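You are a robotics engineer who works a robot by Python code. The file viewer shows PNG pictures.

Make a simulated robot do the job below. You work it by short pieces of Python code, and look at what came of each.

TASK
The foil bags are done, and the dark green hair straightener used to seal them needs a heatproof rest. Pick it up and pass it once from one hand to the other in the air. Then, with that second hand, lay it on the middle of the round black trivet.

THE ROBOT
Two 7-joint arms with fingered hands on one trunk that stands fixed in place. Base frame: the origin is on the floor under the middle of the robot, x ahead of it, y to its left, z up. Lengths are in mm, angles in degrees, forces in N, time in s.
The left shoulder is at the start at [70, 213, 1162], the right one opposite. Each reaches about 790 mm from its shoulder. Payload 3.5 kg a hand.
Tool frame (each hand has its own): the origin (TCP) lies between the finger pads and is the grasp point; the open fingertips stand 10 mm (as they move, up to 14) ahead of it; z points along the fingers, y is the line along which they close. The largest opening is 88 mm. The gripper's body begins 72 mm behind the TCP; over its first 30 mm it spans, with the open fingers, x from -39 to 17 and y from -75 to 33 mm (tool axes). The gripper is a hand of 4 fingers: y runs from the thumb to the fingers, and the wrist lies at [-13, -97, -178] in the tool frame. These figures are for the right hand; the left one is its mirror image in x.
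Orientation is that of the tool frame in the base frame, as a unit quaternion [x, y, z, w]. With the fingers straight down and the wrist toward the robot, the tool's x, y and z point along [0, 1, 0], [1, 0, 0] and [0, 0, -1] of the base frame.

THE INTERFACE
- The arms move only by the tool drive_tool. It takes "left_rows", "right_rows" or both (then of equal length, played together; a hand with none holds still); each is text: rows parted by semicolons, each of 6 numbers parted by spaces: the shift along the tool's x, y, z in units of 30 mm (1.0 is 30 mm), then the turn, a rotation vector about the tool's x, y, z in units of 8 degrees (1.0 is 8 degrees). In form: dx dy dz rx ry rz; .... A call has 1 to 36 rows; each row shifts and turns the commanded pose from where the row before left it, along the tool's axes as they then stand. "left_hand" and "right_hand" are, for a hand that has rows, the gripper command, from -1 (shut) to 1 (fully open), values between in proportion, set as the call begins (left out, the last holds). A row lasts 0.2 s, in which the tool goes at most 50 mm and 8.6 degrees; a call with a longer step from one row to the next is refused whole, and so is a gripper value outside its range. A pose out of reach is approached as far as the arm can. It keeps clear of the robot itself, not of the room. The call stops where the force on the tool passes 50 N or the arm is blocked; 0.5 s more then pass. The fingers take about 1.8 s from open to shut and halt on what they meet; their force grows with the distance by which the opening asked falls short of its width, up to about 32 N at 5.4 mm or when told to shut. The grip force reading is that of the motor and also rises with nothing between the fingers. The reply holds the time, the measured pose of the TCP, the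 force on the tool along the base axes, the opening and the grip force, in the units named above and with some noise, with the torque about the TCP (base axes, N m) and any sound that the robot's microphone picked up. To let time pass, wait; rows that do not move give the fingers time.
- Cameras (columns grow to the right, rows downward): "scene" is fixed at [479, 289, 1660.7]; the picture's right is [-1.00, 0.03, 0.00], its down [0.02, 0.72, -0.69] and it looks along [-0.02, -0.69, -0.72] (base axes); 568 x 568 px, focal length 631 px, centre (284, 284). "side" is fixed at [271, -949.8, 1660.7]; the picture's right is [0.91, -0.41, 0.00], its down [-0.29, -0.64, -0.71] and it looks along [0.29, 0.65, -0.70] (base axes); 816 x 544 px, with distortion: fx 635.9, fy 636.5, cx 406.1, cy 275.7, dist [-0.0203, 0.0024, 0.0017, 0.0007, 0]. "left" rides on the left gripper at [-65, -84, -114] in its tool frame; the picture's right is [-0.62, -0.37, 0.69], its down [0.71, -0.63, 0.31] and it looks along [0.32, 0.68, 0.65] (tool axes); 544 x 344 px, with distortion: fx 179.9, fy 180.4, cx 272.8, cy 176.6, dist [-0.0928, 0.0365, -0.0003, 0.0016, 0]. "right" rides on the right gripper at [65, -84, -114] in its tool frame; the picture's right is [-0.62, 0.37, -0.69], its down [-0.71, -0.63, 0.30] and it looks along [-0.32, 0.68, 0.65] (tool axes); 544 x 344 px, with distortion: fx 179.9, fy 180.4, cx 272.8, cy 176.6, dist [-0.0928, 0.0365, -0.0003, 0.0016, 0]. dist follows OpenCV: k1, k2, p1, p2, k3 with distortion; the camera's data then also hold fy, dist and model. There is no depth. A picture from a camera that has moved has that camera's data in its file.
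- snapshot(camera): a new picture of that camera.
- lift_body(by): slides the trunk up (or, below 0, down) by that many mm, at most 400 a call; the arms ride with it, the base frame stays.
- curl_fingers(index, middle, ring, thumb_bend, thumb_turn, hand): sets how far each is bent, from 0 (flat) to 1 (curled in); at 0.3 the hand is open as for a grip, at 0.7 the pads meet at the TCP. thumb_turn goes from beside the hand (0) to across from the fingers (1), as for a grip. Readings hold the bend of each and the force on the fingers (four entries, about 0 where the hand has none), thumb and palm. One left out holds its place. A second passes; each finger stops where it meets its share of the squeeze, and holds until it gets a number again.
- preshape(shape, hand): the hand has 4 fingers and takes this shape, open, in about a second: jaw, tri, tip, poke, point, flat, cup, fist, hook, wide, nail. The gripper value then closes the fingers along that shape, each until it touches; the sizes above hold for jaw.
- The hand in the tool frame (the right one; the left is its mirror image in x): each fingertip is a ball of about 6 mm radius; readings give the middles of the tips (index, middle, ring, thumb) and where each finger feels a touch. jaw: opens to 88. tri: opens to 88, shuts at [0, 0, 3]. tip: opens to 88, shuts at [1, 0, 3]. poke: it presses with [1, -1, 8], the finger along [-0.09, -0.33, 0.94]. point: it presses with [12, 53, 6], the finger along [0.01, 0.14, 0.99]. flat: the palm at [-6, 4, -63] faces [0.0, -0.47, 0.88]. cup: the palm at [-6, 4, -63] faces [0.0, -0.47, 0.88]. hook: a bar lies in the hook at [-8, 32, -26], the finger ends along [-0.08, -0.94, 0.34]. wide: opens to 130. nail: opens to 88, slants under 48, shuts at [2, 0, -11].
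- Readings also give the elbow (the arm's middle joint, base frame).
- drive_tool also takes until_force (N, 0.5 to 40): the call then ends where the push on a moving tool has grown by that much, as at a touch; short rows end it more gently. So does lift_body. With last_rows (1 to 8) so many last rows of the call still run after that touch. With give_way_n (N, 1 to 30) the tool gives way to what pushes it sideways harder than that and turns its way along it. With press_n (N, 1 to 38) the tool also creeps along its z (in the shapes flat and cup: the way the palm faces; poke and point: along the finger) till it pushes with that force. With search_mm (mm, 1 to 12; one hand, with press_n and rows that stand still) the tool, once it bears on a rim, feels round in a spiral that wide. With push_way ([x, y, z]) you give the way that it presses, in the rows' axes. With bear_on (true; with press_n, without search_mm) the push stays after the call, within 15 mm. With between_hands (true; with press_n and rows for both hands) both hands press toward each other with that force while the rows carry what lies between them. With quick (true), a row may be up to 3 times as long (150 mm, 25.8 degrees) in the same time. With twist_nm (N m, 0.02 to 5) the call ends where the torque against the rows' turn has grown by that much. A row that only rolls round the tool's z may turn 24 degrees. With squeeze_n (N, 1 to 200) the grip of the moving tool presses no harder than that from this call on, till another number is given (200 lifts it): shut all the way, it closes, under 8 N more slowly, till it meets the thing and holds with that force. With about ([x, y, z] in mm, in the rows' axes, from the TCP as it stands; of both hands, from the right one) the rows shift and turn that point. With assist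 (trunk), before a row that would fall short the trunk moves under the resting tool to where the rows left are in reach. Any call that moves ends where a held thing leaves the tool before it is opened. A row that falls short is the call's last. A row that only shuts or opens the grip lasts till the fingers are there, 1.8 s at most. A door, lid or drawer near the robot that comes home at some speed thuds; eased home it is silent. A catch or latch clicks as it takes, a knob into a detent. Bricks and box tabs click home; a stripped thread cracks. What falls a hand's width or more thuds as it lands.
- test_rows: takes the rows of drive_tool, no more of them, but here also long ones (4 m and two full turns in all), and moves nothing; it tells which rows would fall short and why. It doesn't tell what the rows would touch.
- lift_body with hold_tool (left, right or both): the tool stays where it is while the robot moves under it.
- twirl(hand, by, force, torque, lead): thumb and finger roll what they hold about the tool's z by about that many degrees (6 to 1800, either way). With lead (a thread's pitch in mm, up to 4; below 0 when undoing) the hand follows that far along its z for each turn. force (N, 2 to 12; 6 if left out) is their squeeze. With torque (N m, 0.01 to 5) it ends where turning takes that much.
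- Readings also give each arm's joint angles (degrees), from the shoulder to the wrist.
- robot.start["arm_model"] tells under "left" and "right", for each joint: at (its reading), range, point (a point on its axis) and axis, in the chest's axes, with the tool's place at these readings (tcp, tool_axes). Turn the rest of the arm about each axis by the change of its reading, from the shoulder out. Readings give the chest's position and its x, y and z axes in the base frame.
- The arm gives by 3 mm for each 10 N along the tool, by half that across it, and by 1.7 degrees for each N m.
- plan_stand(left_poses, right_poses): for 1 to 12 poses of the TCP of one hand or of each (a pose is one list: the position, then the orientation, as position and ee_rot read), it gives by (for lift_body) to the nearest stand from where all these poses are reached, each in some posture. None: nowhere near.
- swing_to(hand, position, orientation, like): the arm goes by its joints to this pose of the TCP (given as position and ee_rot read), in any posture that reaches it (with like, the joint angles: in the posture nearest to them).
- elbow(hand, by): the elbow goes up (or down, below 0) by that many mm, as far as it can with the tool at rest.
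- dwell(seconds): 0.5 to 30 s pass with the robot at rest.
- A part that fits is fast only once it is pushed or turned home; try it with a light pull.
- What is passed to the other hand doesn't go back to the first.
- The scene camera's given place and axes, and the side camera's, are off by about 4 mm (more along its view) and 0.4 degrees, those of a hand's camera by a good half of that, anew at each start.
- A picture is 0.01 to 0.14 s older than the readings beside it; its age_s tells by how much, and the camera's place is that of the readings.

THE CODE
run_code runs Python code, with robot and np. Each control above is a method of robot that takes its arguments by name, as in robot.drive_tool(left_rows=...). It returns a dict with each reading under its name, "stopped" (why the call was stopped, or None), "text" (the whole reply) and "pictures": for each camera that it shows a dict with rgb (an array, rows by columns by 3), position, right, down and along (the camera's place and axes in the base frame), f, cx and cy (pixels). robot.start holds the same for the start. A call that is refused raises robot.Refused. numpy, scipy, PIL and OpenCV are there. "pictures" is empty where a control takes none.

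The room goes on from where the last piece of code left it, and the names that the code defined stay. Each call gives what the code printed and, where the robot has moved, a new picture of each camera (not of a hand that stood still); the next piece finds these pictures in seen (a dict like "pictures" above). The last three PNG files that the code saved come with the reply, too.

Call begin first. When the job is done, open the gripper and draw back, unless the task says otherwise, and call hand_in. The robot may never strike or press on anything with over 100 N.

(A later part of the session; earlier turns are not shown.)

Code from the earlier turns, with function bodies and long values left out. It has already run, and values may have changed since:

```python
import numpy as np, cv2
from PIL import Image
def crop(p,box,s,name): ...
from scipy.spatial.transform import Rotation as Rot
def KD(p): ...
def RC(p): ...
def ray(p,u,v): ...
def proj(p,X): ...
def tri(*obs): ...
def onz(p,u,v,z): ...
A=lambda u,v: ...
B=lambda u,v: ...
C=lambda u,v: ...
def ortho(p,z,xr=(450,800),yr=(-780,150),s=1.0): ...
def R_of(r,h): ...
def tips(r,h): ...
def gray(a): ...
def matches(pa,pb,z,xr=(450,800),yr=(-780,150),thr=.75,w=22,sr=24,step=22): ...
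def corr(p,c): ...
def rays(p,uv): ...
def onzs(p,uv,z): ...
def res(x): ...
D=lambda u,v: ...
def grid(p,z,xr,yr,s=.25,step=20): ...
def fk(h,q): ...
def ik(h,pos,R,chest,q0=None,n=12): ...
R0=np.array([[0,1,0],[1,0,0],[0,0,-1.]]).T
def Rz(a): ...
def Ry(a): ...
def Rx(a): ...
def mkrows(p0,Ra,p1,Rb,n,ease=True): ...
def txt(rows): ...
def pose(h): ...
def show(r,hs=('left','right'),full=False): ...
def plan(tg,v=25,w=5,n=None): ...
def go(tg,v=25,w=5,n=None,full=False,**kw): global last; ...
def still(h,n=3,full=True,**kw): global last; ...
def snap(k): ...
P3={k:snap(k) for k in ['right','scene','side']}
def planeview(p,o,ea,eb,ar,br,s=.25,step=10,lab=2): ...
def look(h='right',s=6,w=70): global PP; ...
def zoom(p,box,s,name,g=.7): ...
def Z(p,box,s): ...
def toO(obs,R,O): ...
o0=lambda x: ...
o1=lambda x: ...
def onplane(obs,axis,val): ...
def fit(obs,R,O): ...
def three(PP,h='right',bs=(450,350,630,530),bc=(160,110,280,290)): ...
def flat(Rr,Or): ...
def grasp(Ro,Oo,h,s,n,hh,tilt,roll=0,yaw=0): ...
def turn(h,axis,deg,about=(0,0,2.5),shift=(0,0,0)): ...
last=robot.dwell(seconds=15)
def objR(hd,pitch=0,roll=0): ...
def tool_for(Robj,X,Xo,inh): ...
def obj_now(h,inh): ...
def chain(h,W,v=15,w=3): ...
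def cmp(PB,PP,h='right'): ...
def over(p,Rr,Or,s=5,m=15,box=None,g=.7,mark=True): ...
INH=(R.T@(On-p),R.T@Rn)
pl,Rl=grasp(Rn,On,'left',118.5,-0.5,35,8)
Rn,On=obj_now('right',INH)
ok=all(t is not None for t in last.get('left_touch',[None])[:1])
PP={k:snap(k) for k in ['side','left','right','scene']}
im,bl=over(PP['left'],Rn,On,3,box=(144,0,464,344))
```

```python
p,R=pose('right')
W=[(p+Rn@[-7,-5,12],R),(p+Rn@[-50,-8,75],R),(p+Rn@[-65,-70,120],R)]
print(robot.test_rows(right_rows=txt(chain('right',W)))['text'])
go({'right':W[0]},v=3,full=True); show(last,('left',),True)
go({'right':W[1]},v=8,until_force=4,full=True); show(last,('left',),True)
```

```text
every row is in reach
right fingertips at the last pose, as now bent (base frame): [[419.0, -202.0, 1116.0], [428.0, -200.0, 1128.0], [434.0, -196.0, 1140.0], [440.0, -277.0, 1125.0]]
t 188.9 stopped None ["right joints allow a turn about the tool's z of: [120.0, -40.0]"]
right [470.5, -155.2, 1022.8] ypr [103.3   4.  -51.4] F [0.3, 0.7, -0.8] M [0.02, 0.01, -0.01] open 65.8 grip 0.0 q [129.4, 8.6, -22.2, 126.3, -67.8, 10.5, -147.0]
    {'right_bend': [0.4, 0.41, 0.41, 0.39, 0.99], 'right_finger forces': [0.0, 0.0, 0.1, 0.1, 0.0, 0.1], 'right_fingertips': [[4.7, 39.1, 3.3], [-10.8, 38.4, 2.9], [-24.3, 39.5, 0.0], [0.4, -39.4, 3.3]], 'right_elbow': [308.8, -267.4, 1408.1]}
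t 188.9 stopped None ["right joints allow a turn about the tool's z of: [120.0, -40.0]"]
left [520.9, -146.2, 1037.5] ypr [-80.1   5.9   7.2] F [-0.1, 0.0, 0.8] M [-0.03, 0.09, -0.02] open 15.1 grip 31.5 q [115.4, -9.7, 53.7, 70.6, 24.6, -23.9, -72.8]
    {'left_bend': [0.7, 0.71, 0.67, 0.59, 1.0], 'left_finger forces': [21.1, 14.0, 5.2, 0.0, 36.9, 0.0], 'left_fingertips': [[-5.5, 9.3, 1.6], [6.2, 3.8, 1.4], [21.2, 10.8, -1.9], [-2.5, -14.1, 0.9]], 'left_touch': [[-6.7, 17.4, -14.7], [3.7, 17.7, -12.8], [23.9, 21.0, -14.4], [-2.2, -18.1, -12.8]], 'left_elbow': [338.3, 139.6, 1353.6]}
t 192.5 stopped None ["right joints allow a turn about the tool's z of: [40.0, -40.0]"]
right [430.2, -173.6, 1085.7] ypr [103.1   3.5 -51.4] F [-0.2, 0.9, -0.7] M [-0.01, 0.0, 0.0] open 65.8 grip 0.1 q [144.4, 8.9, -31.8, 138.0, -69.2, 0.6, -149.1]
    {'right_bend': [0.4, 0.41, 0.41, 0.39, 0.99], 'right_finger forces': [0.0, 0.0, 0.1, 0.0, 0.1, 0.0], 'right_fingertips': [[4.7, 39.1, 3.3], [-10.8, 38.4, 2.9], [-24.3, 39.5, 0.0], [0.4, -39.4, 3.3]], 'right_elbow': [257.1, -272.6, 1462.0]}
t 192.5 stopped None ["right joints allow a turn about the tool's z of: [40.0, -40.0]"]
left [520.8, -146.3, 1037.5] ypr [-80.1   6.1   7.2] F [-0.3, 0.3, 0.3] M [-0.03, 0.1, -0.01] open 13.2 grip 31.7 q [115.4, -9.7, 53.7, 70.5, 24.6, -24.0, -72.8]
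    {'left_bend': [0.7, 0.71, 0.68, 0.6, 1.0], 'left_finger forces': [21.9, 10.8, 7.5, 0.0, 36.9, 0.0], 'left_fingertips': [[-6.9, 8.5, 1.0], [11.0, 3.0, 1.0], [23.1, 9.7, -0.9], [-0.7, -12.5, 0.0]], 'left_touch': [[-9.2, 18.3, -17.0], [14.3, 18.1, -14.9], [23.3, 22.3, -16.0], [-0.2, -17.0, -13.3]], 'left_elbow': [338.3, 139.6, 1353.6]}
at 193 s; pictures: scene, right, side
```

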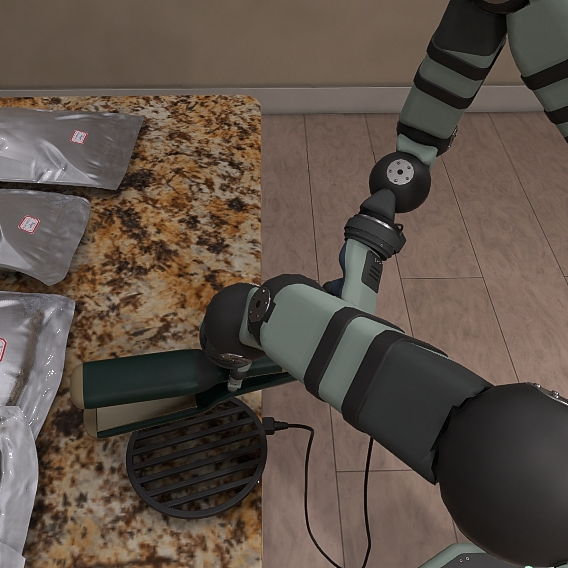

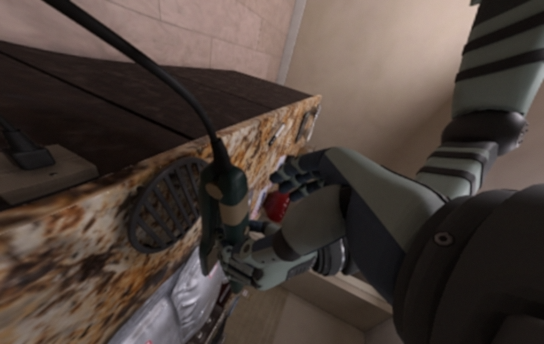

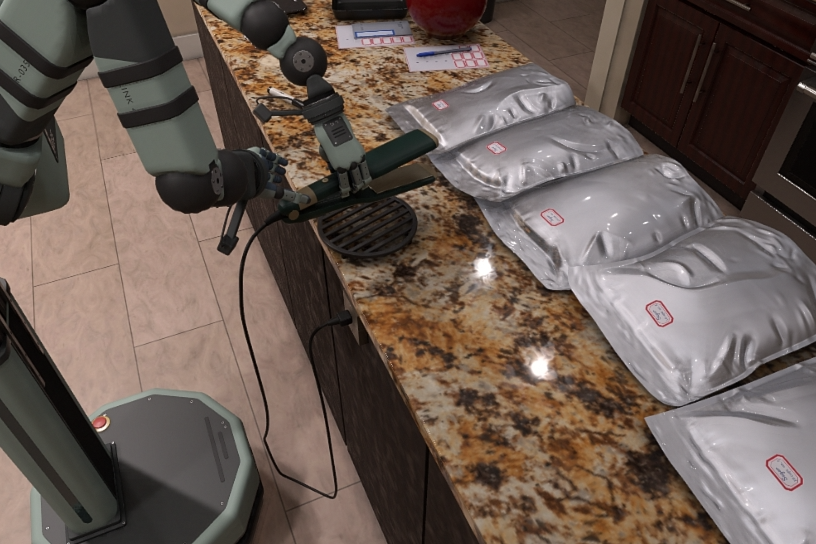

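```python
p,R=pose('right')
W=[(p+[0,-70,30],R),(np.array([430,-400,1130.]),Rz(50)@Rx(-20)@R0)]
t=robot.test_rows(right_rows=txt(chain('right',W)))['text']; print(t)
go({'right':W[0]},v=15)
go({'right':W[1]},v=15,w=3); show(last,('left',),True)
PP={k:snap(k) for k in ['side','left','right','scene']}
im,bs=over(PP['side'],Rn,On,6,m=18,mark=False); Image.fromarray(im).save('a.png')
im,bl=over(PP['left'],Rn,On,3,box=(144,0,464,344),mark=False); Image.fromarray(im).save('b.png')
im,bc=over(PP['scene'],Rn,On,4,m=22,mark=False); Image.fromarray(im).save('c.png')
```

```text
every row is in reach
right fingertips at the last pose, as now bent (base frame): [[452.0, -368.0, 1126.0], [463.0, -378.0, 1131.0], [473.0, -385.0, 1139.0], [406.0, -432.0, 1127.0]]
t 197.2 stopped None ["right joints allow a turn about the tool's z of: [60.0, -50.0]"]
right [429.2, -244.2, 1117.0] ypr [103.2   3.3 -51.5] F [0.0, 0.3, -1.2] M [-0.01, 0.0, 0.01] open 65.8 grip 0.0 q [150.2, 14.4, -43.8, 131.3, -71.9, -14.6, -146.1]
t 201.8 stopped None ["right joints allow a turn about the tool's z of: [80.0, -130.0]"]
right [431.3, -400.4, 1128.4] ypr [ 50.3   0.  -20.3] F [-0.3, 0.5, 0.1] M [0.02, 0.0, -0.01] open 65.8 grip 0.1 q [155.7, 12.1, -54.4, 116.7, -56.7, -16.1, -81.8]
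t 201.8 stopped None ["right joints allow a turn about the tool's z of: [80.0, -130.0]"]
left [520.9, -146.3, 1037.5] ypr [-80.1   6.1   7.2] F [-0.3, -0.8, 0.5] M [0.03, 0.07, -0.03] open 12.7 grip 32.1 q [115.4, -9.6, 53.7, 70.5, 24.6, -24.0, -72.8]
    {'left_bend': [0.71, 0.72, 0.71, 0.61, 1.0], 'left_finger forces': [31.5, 4.3, 6.1, 0.0, 33.7, 0.0], 'left_fingertips': [[-6.7, 6.9, 0.3], [8.8, 1.2, 1.6], [22.4, 7.3, -4.6], [0.2, -11.4, 1.6]], 'left_touch': [[-8.8, 18.9, -22.4], [9.2, 19.0, -21.6], [24.8, 21.7, -21.5], [1.5, -15.5, -13.7]], 'left_elbow': [339.9, 141.3, 1352.3]}
(260, 105, 454, 237)
(144, 0, 464, 344)
(60, 330, 348, 452)
at 203 s; pictures: scene, right, side, a.png, b.png, c.png
```

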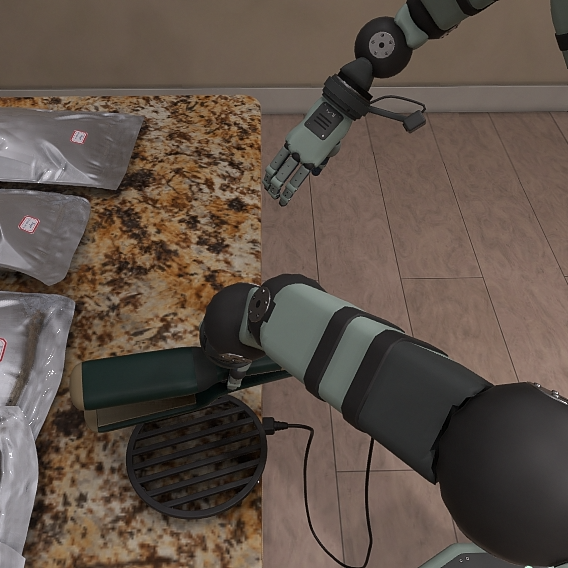

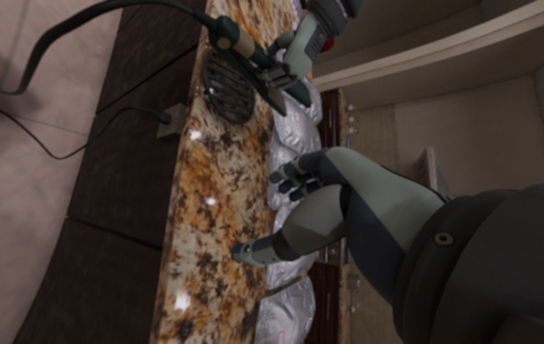

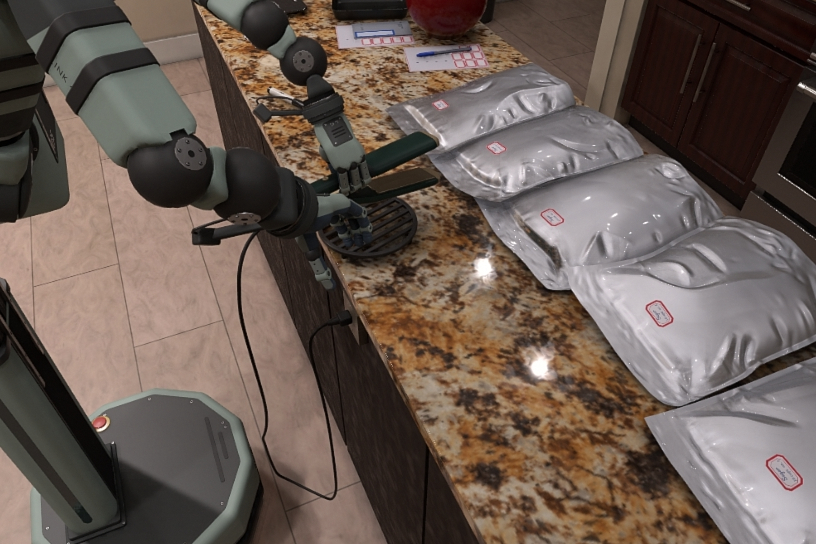

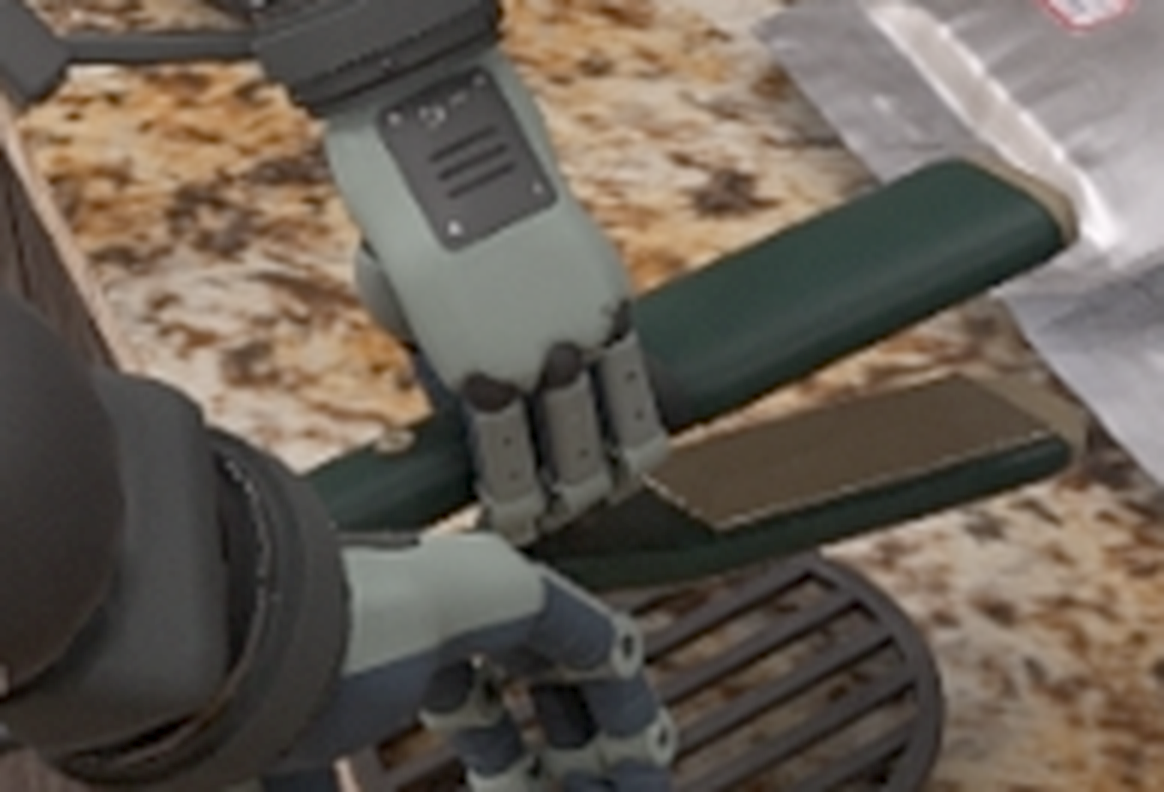

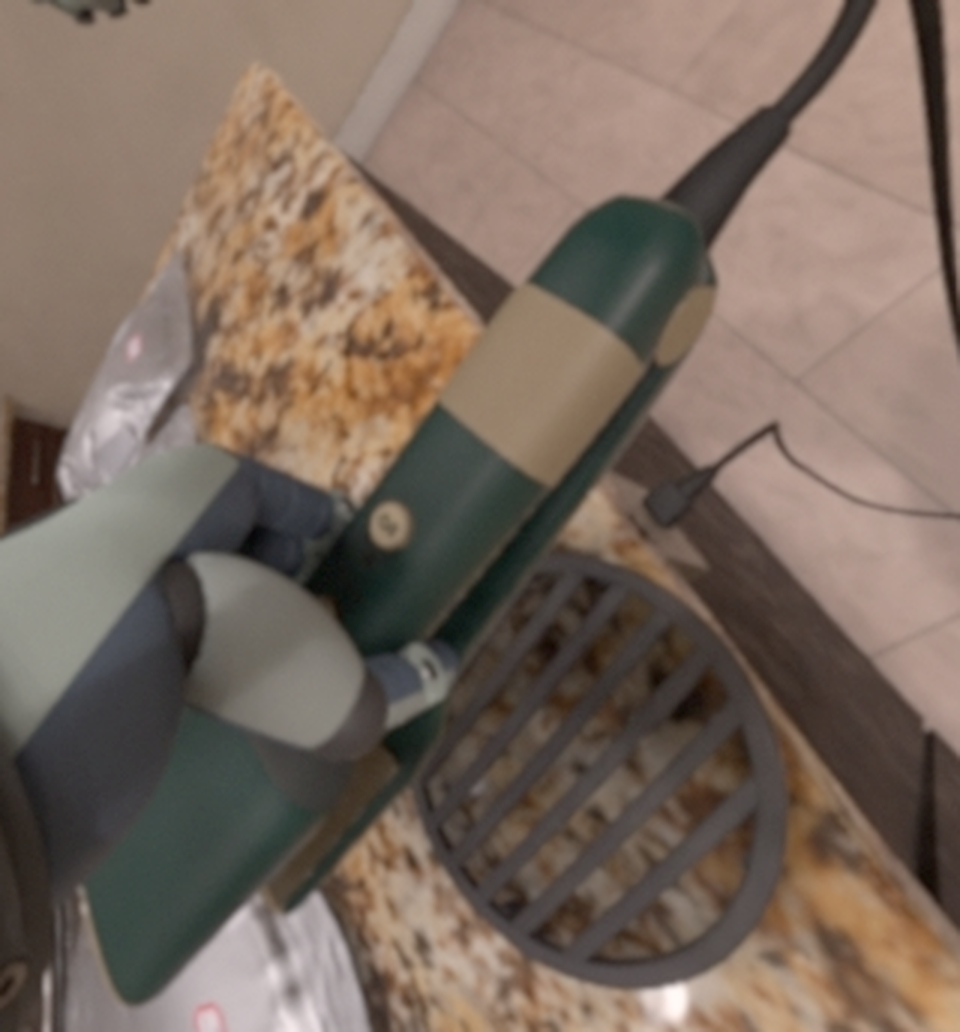

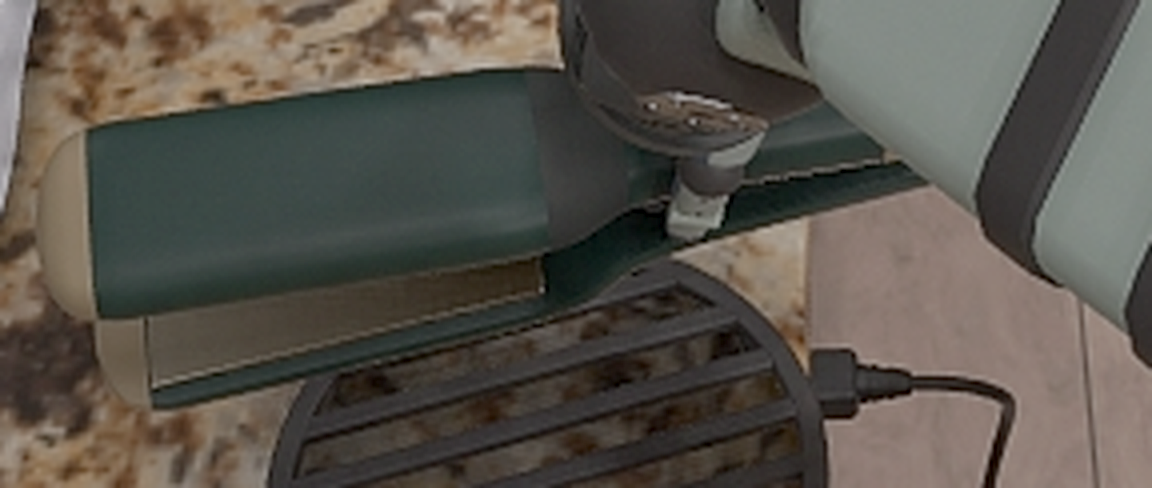

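```python
a=Z(PP['side'],bs,6); b=Z(PP['scene'],bc,4); c=Z(PP['left'],bl,3)
Rn,On=fit([('pw',a(395,440)),('pl0R',a(718,528)),('pl1R',a(1053,430)),('pl1L',a(960,374)),('pl0L',b(543,292)),('pl1L',b(152,388)),('band1L',b(884,160)),('pw',c(389,525)),('band1L',c(552,489)),('band0L',c(648,364)),('hingeL',c(686,324)),('pl0L',c(393,768))],Rn,On)
p,R=pose('left'); INL=(R.T@(On-p),R.T@Rn)
print('tcp in obj',Rn.T@(p-On),'tips',(tips(last,'left')-On)@Rn,'touch',(p+np.array(last['left_touch'])@R.T-On)@Rn)
TC=np.array([569,-116,925.]); SM=(155,0.8,0)
ch=np.array(last['chest position'])
for hd in (45,55,65,75):
    pt,Rt=tool_for(objR(hd),TC,SM,INL); print(hd,pt,Rot.from_matrix(Rt@R0.T).as_euler('ZYX',degrees=True),ik('left',pt,Rt,ch,q0=last['left_joint angles'],n=2))
    W=[tool_for(objR(hd),TC+[0,0,70],SM,INL),(pt,Rt)]
    print(robot.test_rows(left_rows=txt(chain('left',W)))['text'])
```

```text
res [ 0.2  1.1 -0.  -0.5 -0.1  0.  -0.5  0.  -0.3 -0.5  0.4 -0.9 -0.4 -0.6  0.3  0.5 -1.1 -0.6  0.2  1.3  0.2 -0.6  1.4  0.9]
origin [ 404.7 -182.  1025.4] ypr [10.9  6.8 -8.2]
tcp in obj [118.6   9.2  28. ] tips [[112.1   3.   24.5]
 [127.5   7.9  28.3]
 [139.1  -0.4  35.8]
 [119.2  20.6  29.4]] touch [[104.5 -13.9  42.4]
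 [122.1 -14.9  45.8]
 [137.3 -18.5  48.7]
 [116.7  20.9  45.1]]
45 [ 537.3 -135.8  953. ] [-45.2  14.3  14.1] (array([ 90.3, -21.4,  78.8,  42.5,  64.5,  10. , -77.3]), np.float64(0.08191930741451571), np.float64(1.6315166785218729))
every row is in reach
left fingertips at the last pose, as now bent (base frame): [[538.0, -146.0, 952.0], [545.0, -131.0, 957.0], [559.0, -129.0, 963.0], [531.0, -129.0, 958.0]]
55 [ 541.2 -141.   953. ] [-35.2  14.3  14.1] (array([  67.8,  -23. ,  133.8,   36.6,   59.6,   67.7, -113.7]), np.float64(0.22709569732634785), np.float64(3.552713678800501e-15))
every row is in reach
left fingertips at the last pose, as now bent (base frame): [[544.0, -151.0, 952.0], [548.0, -135.0, 957.0], [561.0, -131.0, 963.0], [533.0, -136.0, 958.0]]
65 [ 546.  -145.5  953. ] [-25.2  14.3  14.1] (array([  56. ,  -23. ,  140.4,   49. ,   32.3,   84.5, -134.5]), np.float64(9.15127938667756), np.float64(7.105427357601002e-15))
every row is in reach
left fingertips at the last pose, as now bent (base frame): [[550.0, -155.0, 952.0], [551.0, -138.0, 957.0], [564.0, -132.0, 964.0], [538.0, -142.0, 958.0]]
75 [ 551.4 -149.   953. ] [-15.2  14.3  14.1] (array([  55.1,  -23. ,  137.9,   49.9,   23.1,   87.5, -132.6]), np.float64(19.59610682182832), np.float64(3.552713678800501e-15))
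left hand would fall short: row 15 (row 15: joint 2 at its end (1 is at the shoulder); short by 4.0 mm and 4.0 degrees; no clear posture reaches the last pose from here; it does with the tool turned by [-5.0, -14.0, -4.0] degrees about the base axes; with assist the robot looks for a place from which the rows are in reach)
left fingertips at the last pose, as now bent (base frame): [[557.0, -158.0, 952.0], [555.0, -141.0, 957.0], [567.0, -133.0, 963.0], [542.0, -147.0, 958.0]]
at 203 s; pictures: scene, side
```

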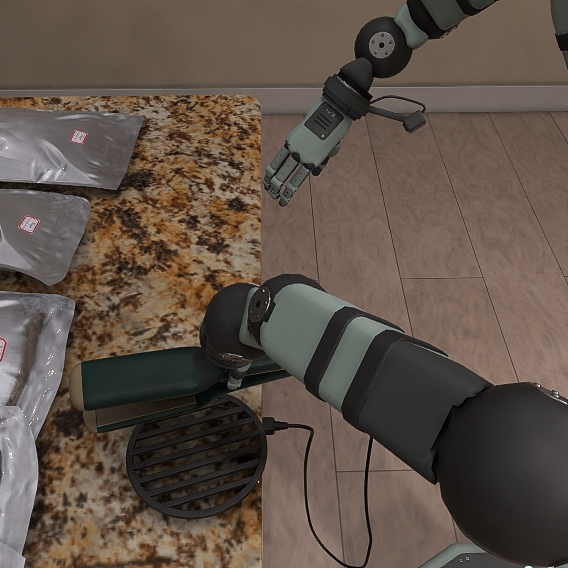

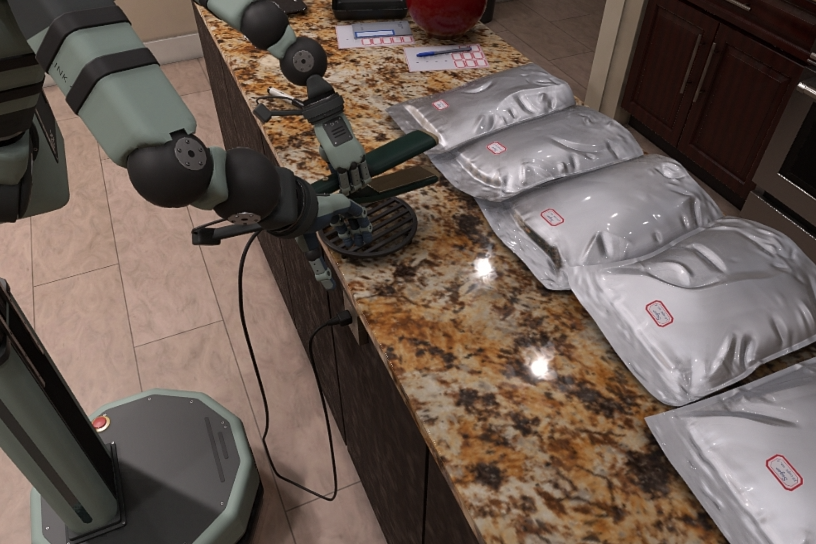

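```python
PB=PP
tg={'left':tool_for(objR(35,1,-3),TC+[-10,-10,80],SM,INL)}
go(tg,v=4,w=1.5,full=True)
tg={'left':tool_for(objR(60,0,-2),TC+[0,0,50],SM,INL)}
t=robot.test_rows(**plan(tg,4,1.5))['text']; print(t)
if t.startswith('every row'): go(tg,v=4,w=1.5,full=True)
PP={k:snap(k) for k in ['side','left','right','scene']}
Rn,On=obj_now('left',INL); print(On,Rot.from_matrix(Rn).as_euler('ZYX',degrees=True),On+Rn@SM)
im,bs=over(PP['side'],Rn,On,6,m=25); Image.fromarray(im).save('a.png')
im,bl=over(PP['left'],Rn,On,3,box=(144,0,464,344)); Image.fromarray(im).save('b.png')
im,bc=over(PP['scene'],Rn,On,4,m=30); Image.fromarray(im).save('c.png')
```

```text
t 207.2 stopped None ["left joints allow a turn about the tool's z of: [40.0, -10.0]"]
left [524.3, -139.2, 1034.8] ypr [-55.4  11.2  13.1] F [-0.8, -0.7, 0.0] M [-0.01, 0.12, -0.01] open 12.7 grip 32.1 q [118.9, -17.6, 53.9, 70.2, 39.7, -14.7, -52.1]
    {'left_bend': [0.71, 0.73, 0.72, 0.61, 1.0], 'left_finger forces': [34.0, 3.2, 4.1, 0.0, 32.9, 0.0], 'left_fingertips': [[-6.1, 7.3, 0.7], [9.1, -0.1, 0.2], [21.8, 4.9, -4.8], [-1.5, -10.9, 0.4]], 'left_touch': [[-8.7, 20.0, -21.4], [9.5, 18.9, -21.1], [25.5, 21.1, -21.0], [0.1, -15.8, -14.0]], 'left_elbow': [319.7, 98.8, 1364.1]}
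every row is in reach
left fingertips at the last pose, as now bent (base frame): [[546.0, -151.0, 1001.0], [548.0, -136.0, 1006.0], [560.0, -130.0, 1012.0], [533.0, -138.0, 1006.0]]
t 212.1 stopped None ["left joints allow a turn about the tool's z of: [20.0, 0.0]"]
left [541.4, -141.1, 1004.5] ypr [-31.7  12.   13.7] F [0.2, 0.3, -0.9] M [-0.04, 0.09, 0.0] open 12.7 grip 31.9 q [78.0, -23.3, 128.9, 35.8, 75.0, 60.5, -92.0]
    {'left_bend': [0.71, 0.73, 0.72, 0.61, 1.0], 'left_finger forces': [36.7, 3.3, 4.4, 0.0, 34.8, 0.1], 'left_fingertips': [[-6.1, 7.3, 0.7], [9.1, -0.1, 0.2], [21.8, 4.9, -4.8], [-0.6, -10.4, -0.1]], 'left_touch': [[-8.4, 19.9, -22.5], [8.5, 19.4, -22.4], [25.5, 22.6, -22.1], [-0.6, -14.5, -14.9]], 'left_elbow': [329.3, 76.9, 1208.8]}
[ 488.3 -247.8  977.7] [58.6  0.4 -2.3] [ 568.5 -115.2  976.6]
(314, 94, 416, 273)
(144, 0, 464, 344)
(64, 301, 292, 556)
at 212 s; pictures: scene, left, side, a.png, b.png, c.png
```

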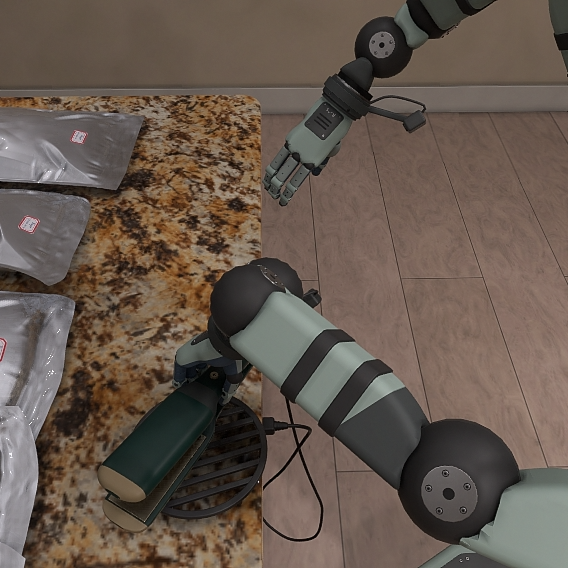

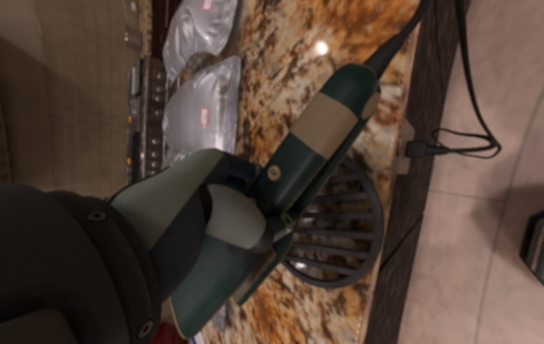

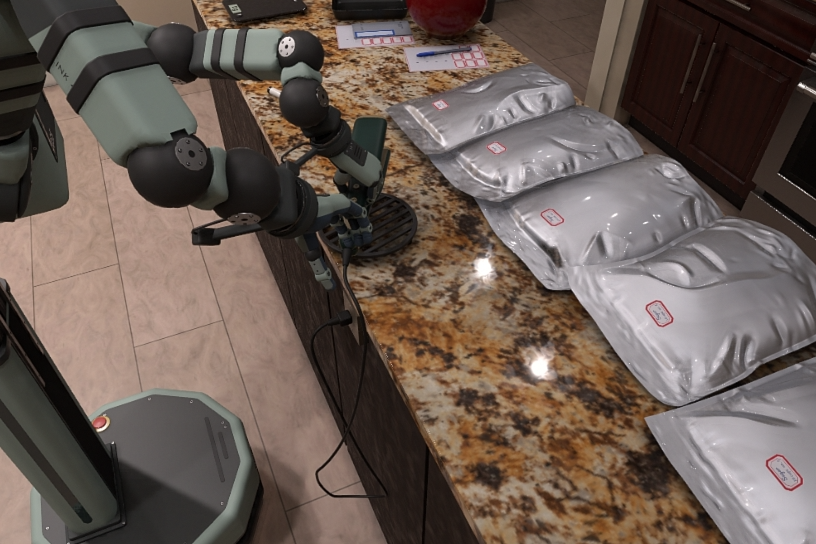

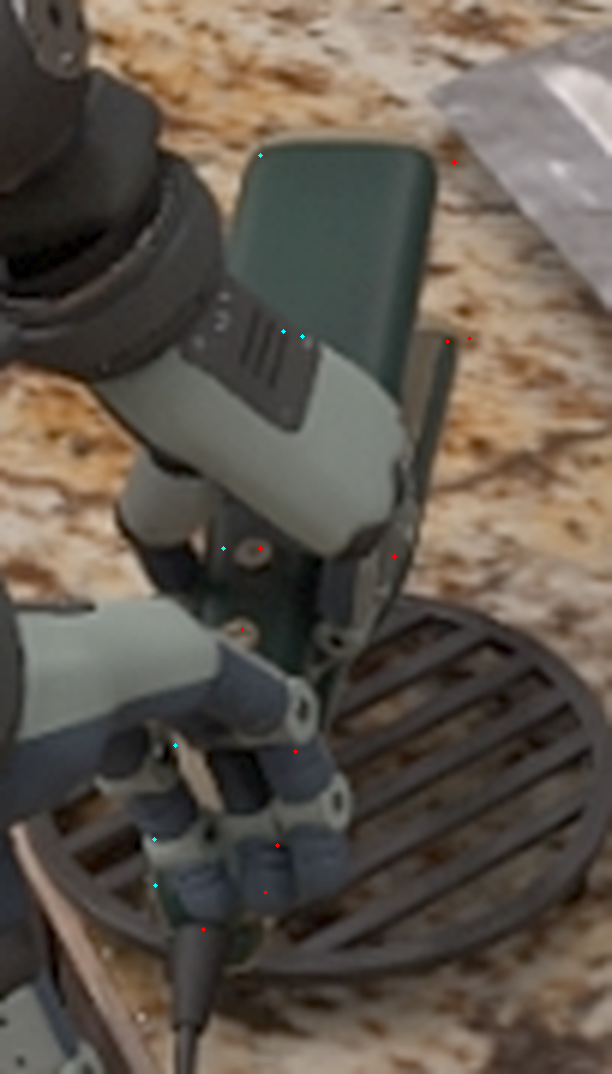

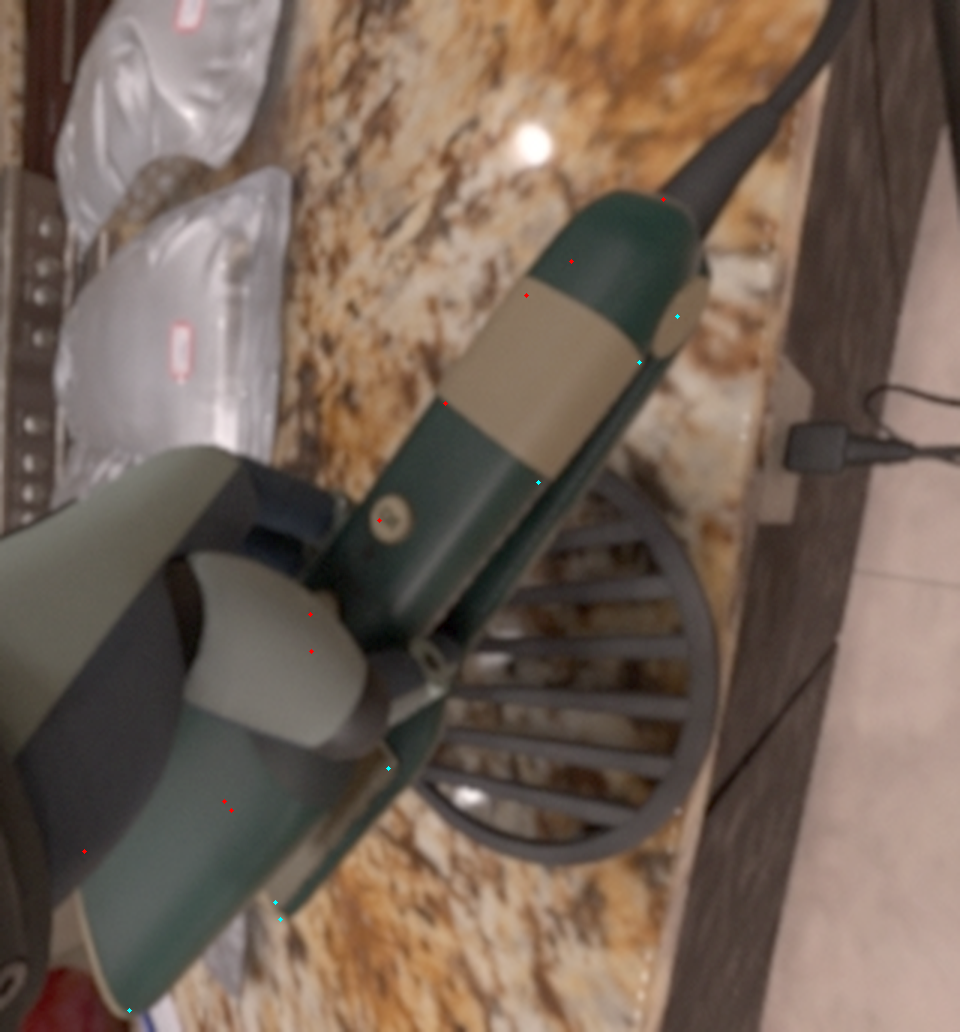

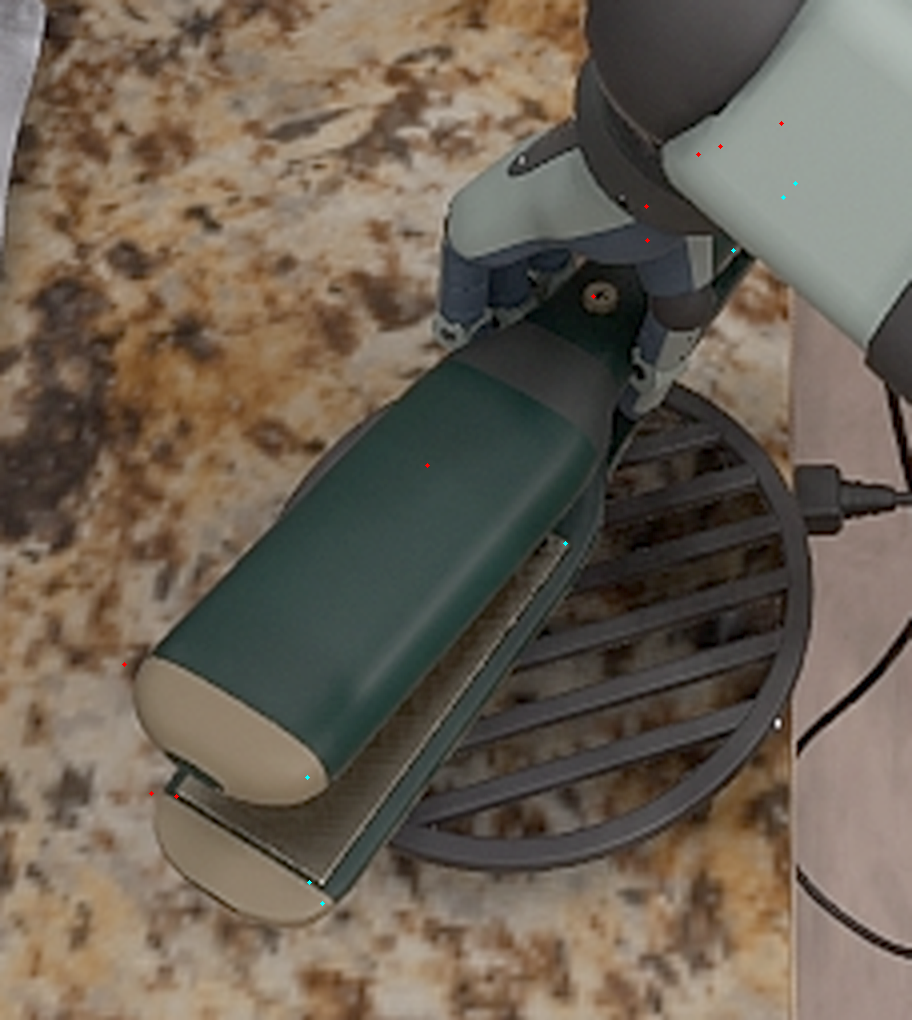

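```python
tg={'right':((320,-460,1060),Rz(10)@R0)}
t=robot.test_rows(**plan(tg,15,3))['text']; print(t)
if t.startswith('every row'): go(tg,v=15,w=3)
show(last,('left',),True)
PP={k:snap(k) for k in ['side','left','right','scene']}
Rn,On=obj_now('left',INL)
im,bs=over(PP['side'],Rn,On,6,box=(300,100,430,290),mark=False); Image.fromarray(im).save('a.png')
im,bl=over(PP['left'],Rn,On,3,box=(144,0,464,344),mark=False); Image.fromarray(im).save('b.png')
im,bc=over(PP['scene'],Rn,On,5,box=(80,340,290,545),mark=False); Image.fromarray(im).save('c.png')
```

```text
every row is in reach
right fingertips at the last pose, as now bent (base frame): [[357.0, -448.0, 1058.0], [359.0, -463.0, 1058.0], [362.0, -475.0, 1061.0], [281.0, -466.0, 1057.0]]
t 215.8 stopped None ["right joints allow a turn about the tool's z of: [90.0, -160.0]"]
right [319.2, -459.8, 1059.4] ypr [10.  -0.2 -0. ] F [0.9, -0.5, -0.1] M [0.03, 0.05, -0.04] open 65.8 grip 0.1 q [153.9, 23.0, -71.7, 125.8, -55.8, -9.1, -63.9]
t 215.8 stopped None ["right joints allow a turn about the tool's z of: [90.0, -160.0]"]
left [541.5, -141.3, 1004.6] ypr [-31.7  12.   13.7] F [-0.1, -1.2, -0.8] M [-0.05, 0.1, 0.02] open 12.7 grip 31.5 q [78.2, -23.3, 129.1, 35.7, 75.2, 60.4, -92.0]
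    {'left_bend': [0.71, 0.72, 0.72, 0.61, 1.0], 'left_finger forces': [36.8, 3.3, 4.5, 0.0, 34.9, 0.0], 'left_fingertips': [[-6.1, 7.3, 0.7], [8.3, 1.0, 0.6], [21.8, 4.9, -4.8], [-0.6, -10.4, -0.1]], 'left_touch': [[-8.8, 19.6, -22.5], [8.9, 19.3, -21.8], [26.2, 22.4, -21.9], [-0.8, -14.1, -14.8]], 'left_elbow': [329.3, 76.9, 1208.8]}
(300, 100, 430, 290)
(144, 0, 464, 344)
(80, 340, 290, 545)
at 216 s; pictures: scene, right, side, a.png, b.png, c.png
```

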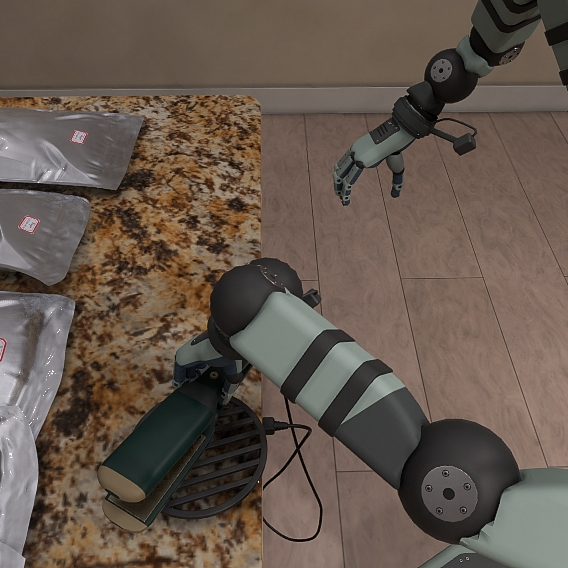

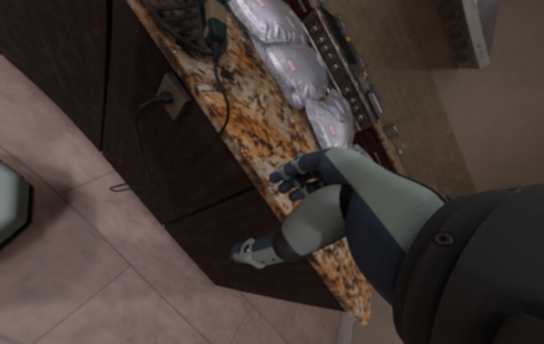

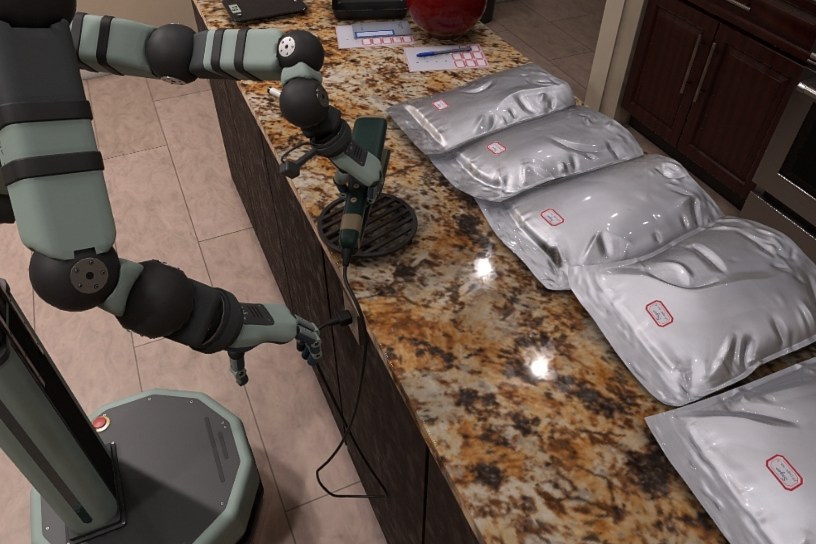

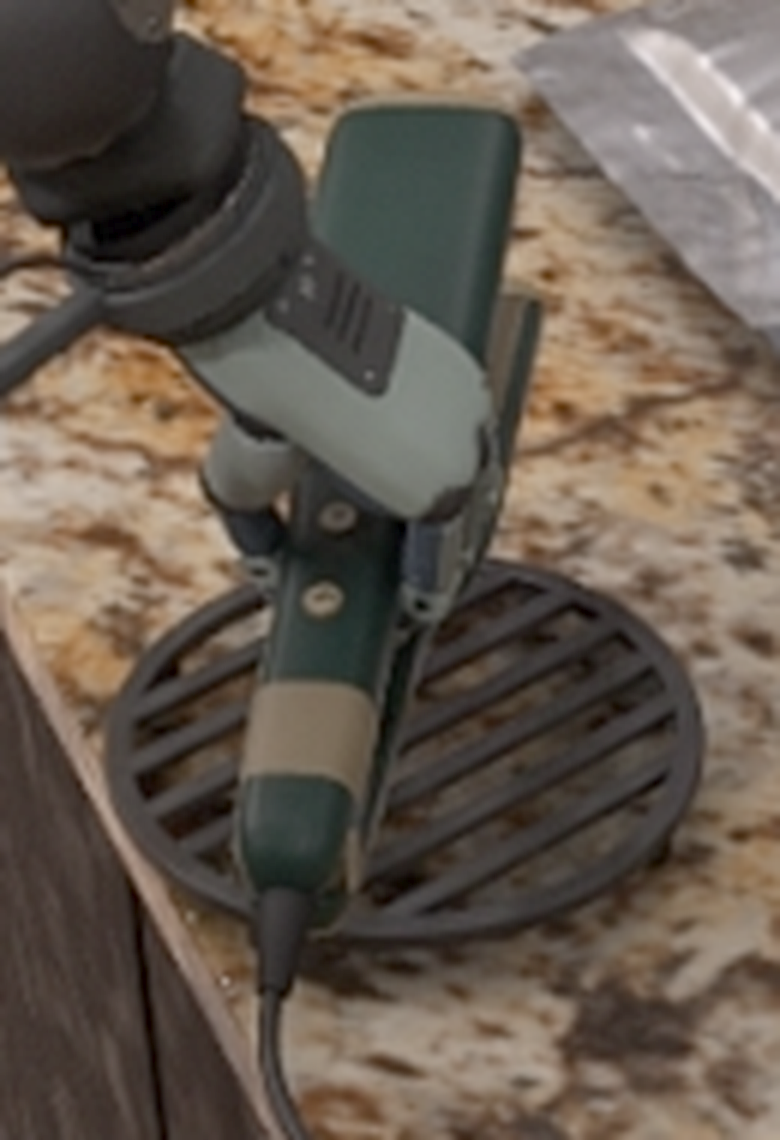

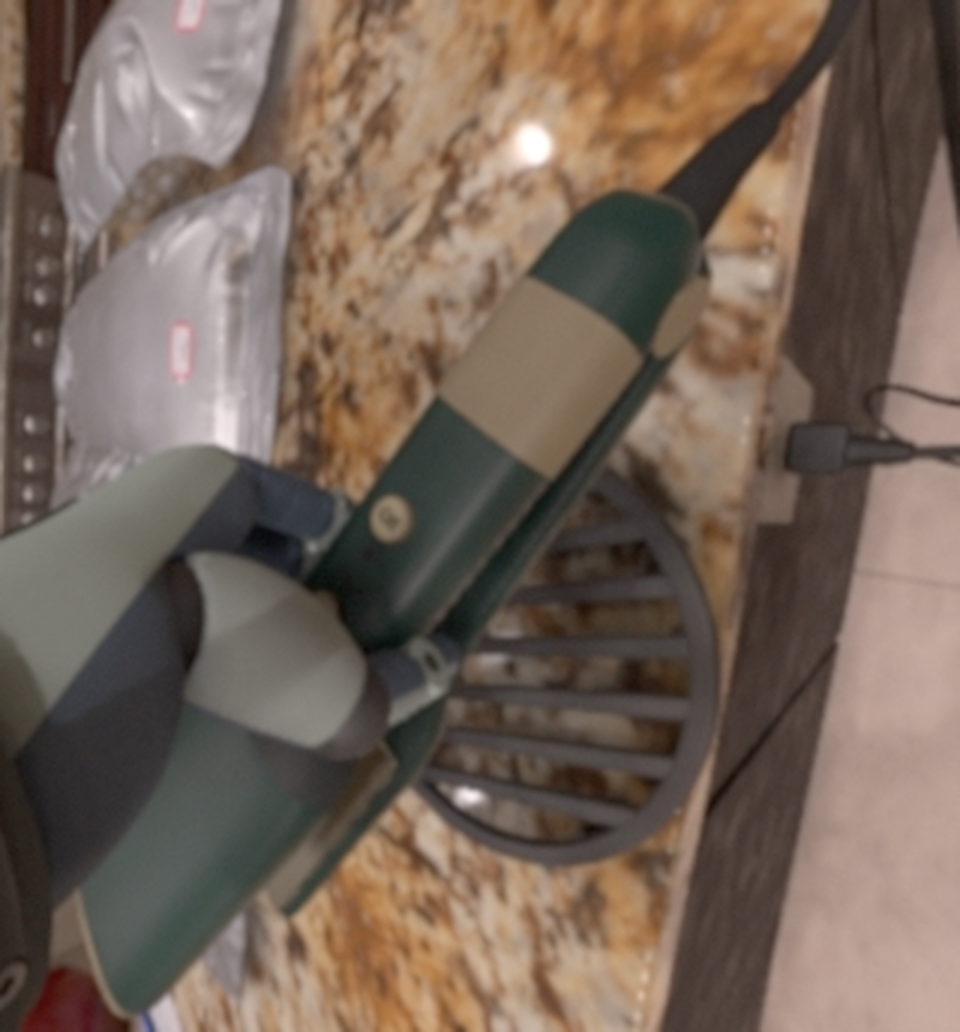

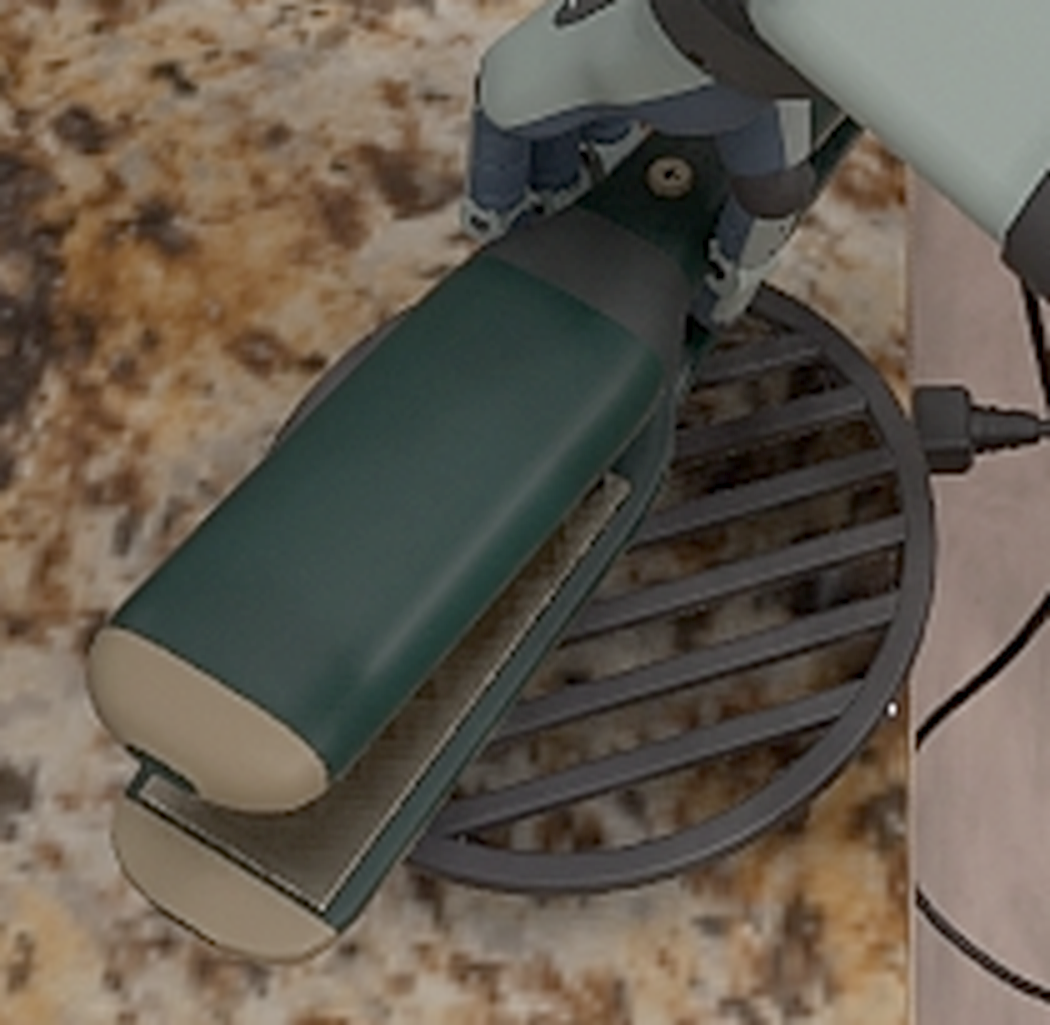

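```python
a=Z(PP['side'],bs,6); b=Z(PP['scene'],bc,5); c=Z(PP['left'],bl,3)
Rn,On=fit([('pw',a(322,599)),('plus',a(338,516)),('pl1R',a(528,298)),('root',a(284,890)),('plus',b(670,176)),('pl0L',b(629,483)),('pl1L',b(322,908)),('pl1R',b(141,794)),('pw',c(391,518)),('band1L',c(548,481)),('band0L',c(646,355)),('hingeL',c(680,318)),('pl0L',c(394,762))],Rn,On)
p,R=pose('left'); INL=(R.T@(On-p),R.T@Rn); print('tcp in obj',Rn.T@(p-On),On+Rn@SM)
Image.fromarray(np.hstack([grid(P3[k],925,(470,690),(-230,-10),.4) for k in ['scene','side']])).save('a.png')
for hd,ro in ((58,-1),(56,-1),(54,0)):
    W=[tool_for(objR(hd,0,ro),TC+[0,0,10],SM,INL),tool_for(objR(hd,0,ro),TC+[0,0,-3],SM,INL)]
    print(hd,robot.test_rows(left_rows=txt(chain('left',W,5,1)))['text'])
```

```text
res [-0.2  0.1 -0.1  0.2  0.1  0.5  1.1  1.9  0.5  0.3  0.1  0.4 -1.8 -0.5  0.5  0.2 -0.5  0.7 -0.2 -0.9 -0.1  1.2  0.4 -1.7 -0.2  0.9]
origin [ 489.8 -249.5  975.8] ypr [58.9 -0.2 -5.4]
tcp in obj [119.5   8.8  29.3] [ 569.  -116.3  976.3]
58 left hand would fall short: row 2, 4, 5, 6, 7, 8 (row 2: joint 2 at its end (1 is at the shoulder); short by 4.0 mm and 1.0 degrees; no clear posture reaches the last pose from here; it does with the tool turned by [2.0, -14.0, -5.0] degrees about the base axes; with assist the robot looks for a place from which the rows are in reach)
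left fingertips at the last pose, as now bent (base frame): [[545.0, -149.0, 948.0], [549.0, -134.0, 953.0], [561.0, -129.0, 959.0], [535.0, -137.0, 954.0]]
56 left hand would fall short: row 2, 5, 6, 7, 8 (row 2: joint 2 at its end (1 is at the shoulder); short by 3.0 mm and 1.0 degrees; no clear posture reaches the last pose from here; it does with the tool turned by [2.0, -14.0, -5.0] degrees about the base axes; with assist the robot looks for a place from which the rows are in reach)
left fingertips at the last pose, as now bent (base frame): [[544.0, -148.0, 948.0], [548.0, -134.0, 953.0], [561.0, -128.0, 959.0], [534.0, -135.0, 954.0]]
54 left hand would fall short: row 2, 5, 6, 7, 8 (row 2: joint 2 at its end (1 is at the shoulder); short by 4.0 mm and 1.0 degrees; no clear posture reaches the last pose from here; it does with the tool turned by [1.0, -14.0, -5.0] degrees about the base axes; with assist the robot looks for a place from which the rows are in reach)
left fingertips at the last pose, as now bent (base frame): [[543.0, -148.0, 948.0], [548.0, -133.0, 953.0], [561.0, -128.0, 959.0], [533.0, -135.0, 954.0]]
at 216 s; pictures: scene, side, a.png
```

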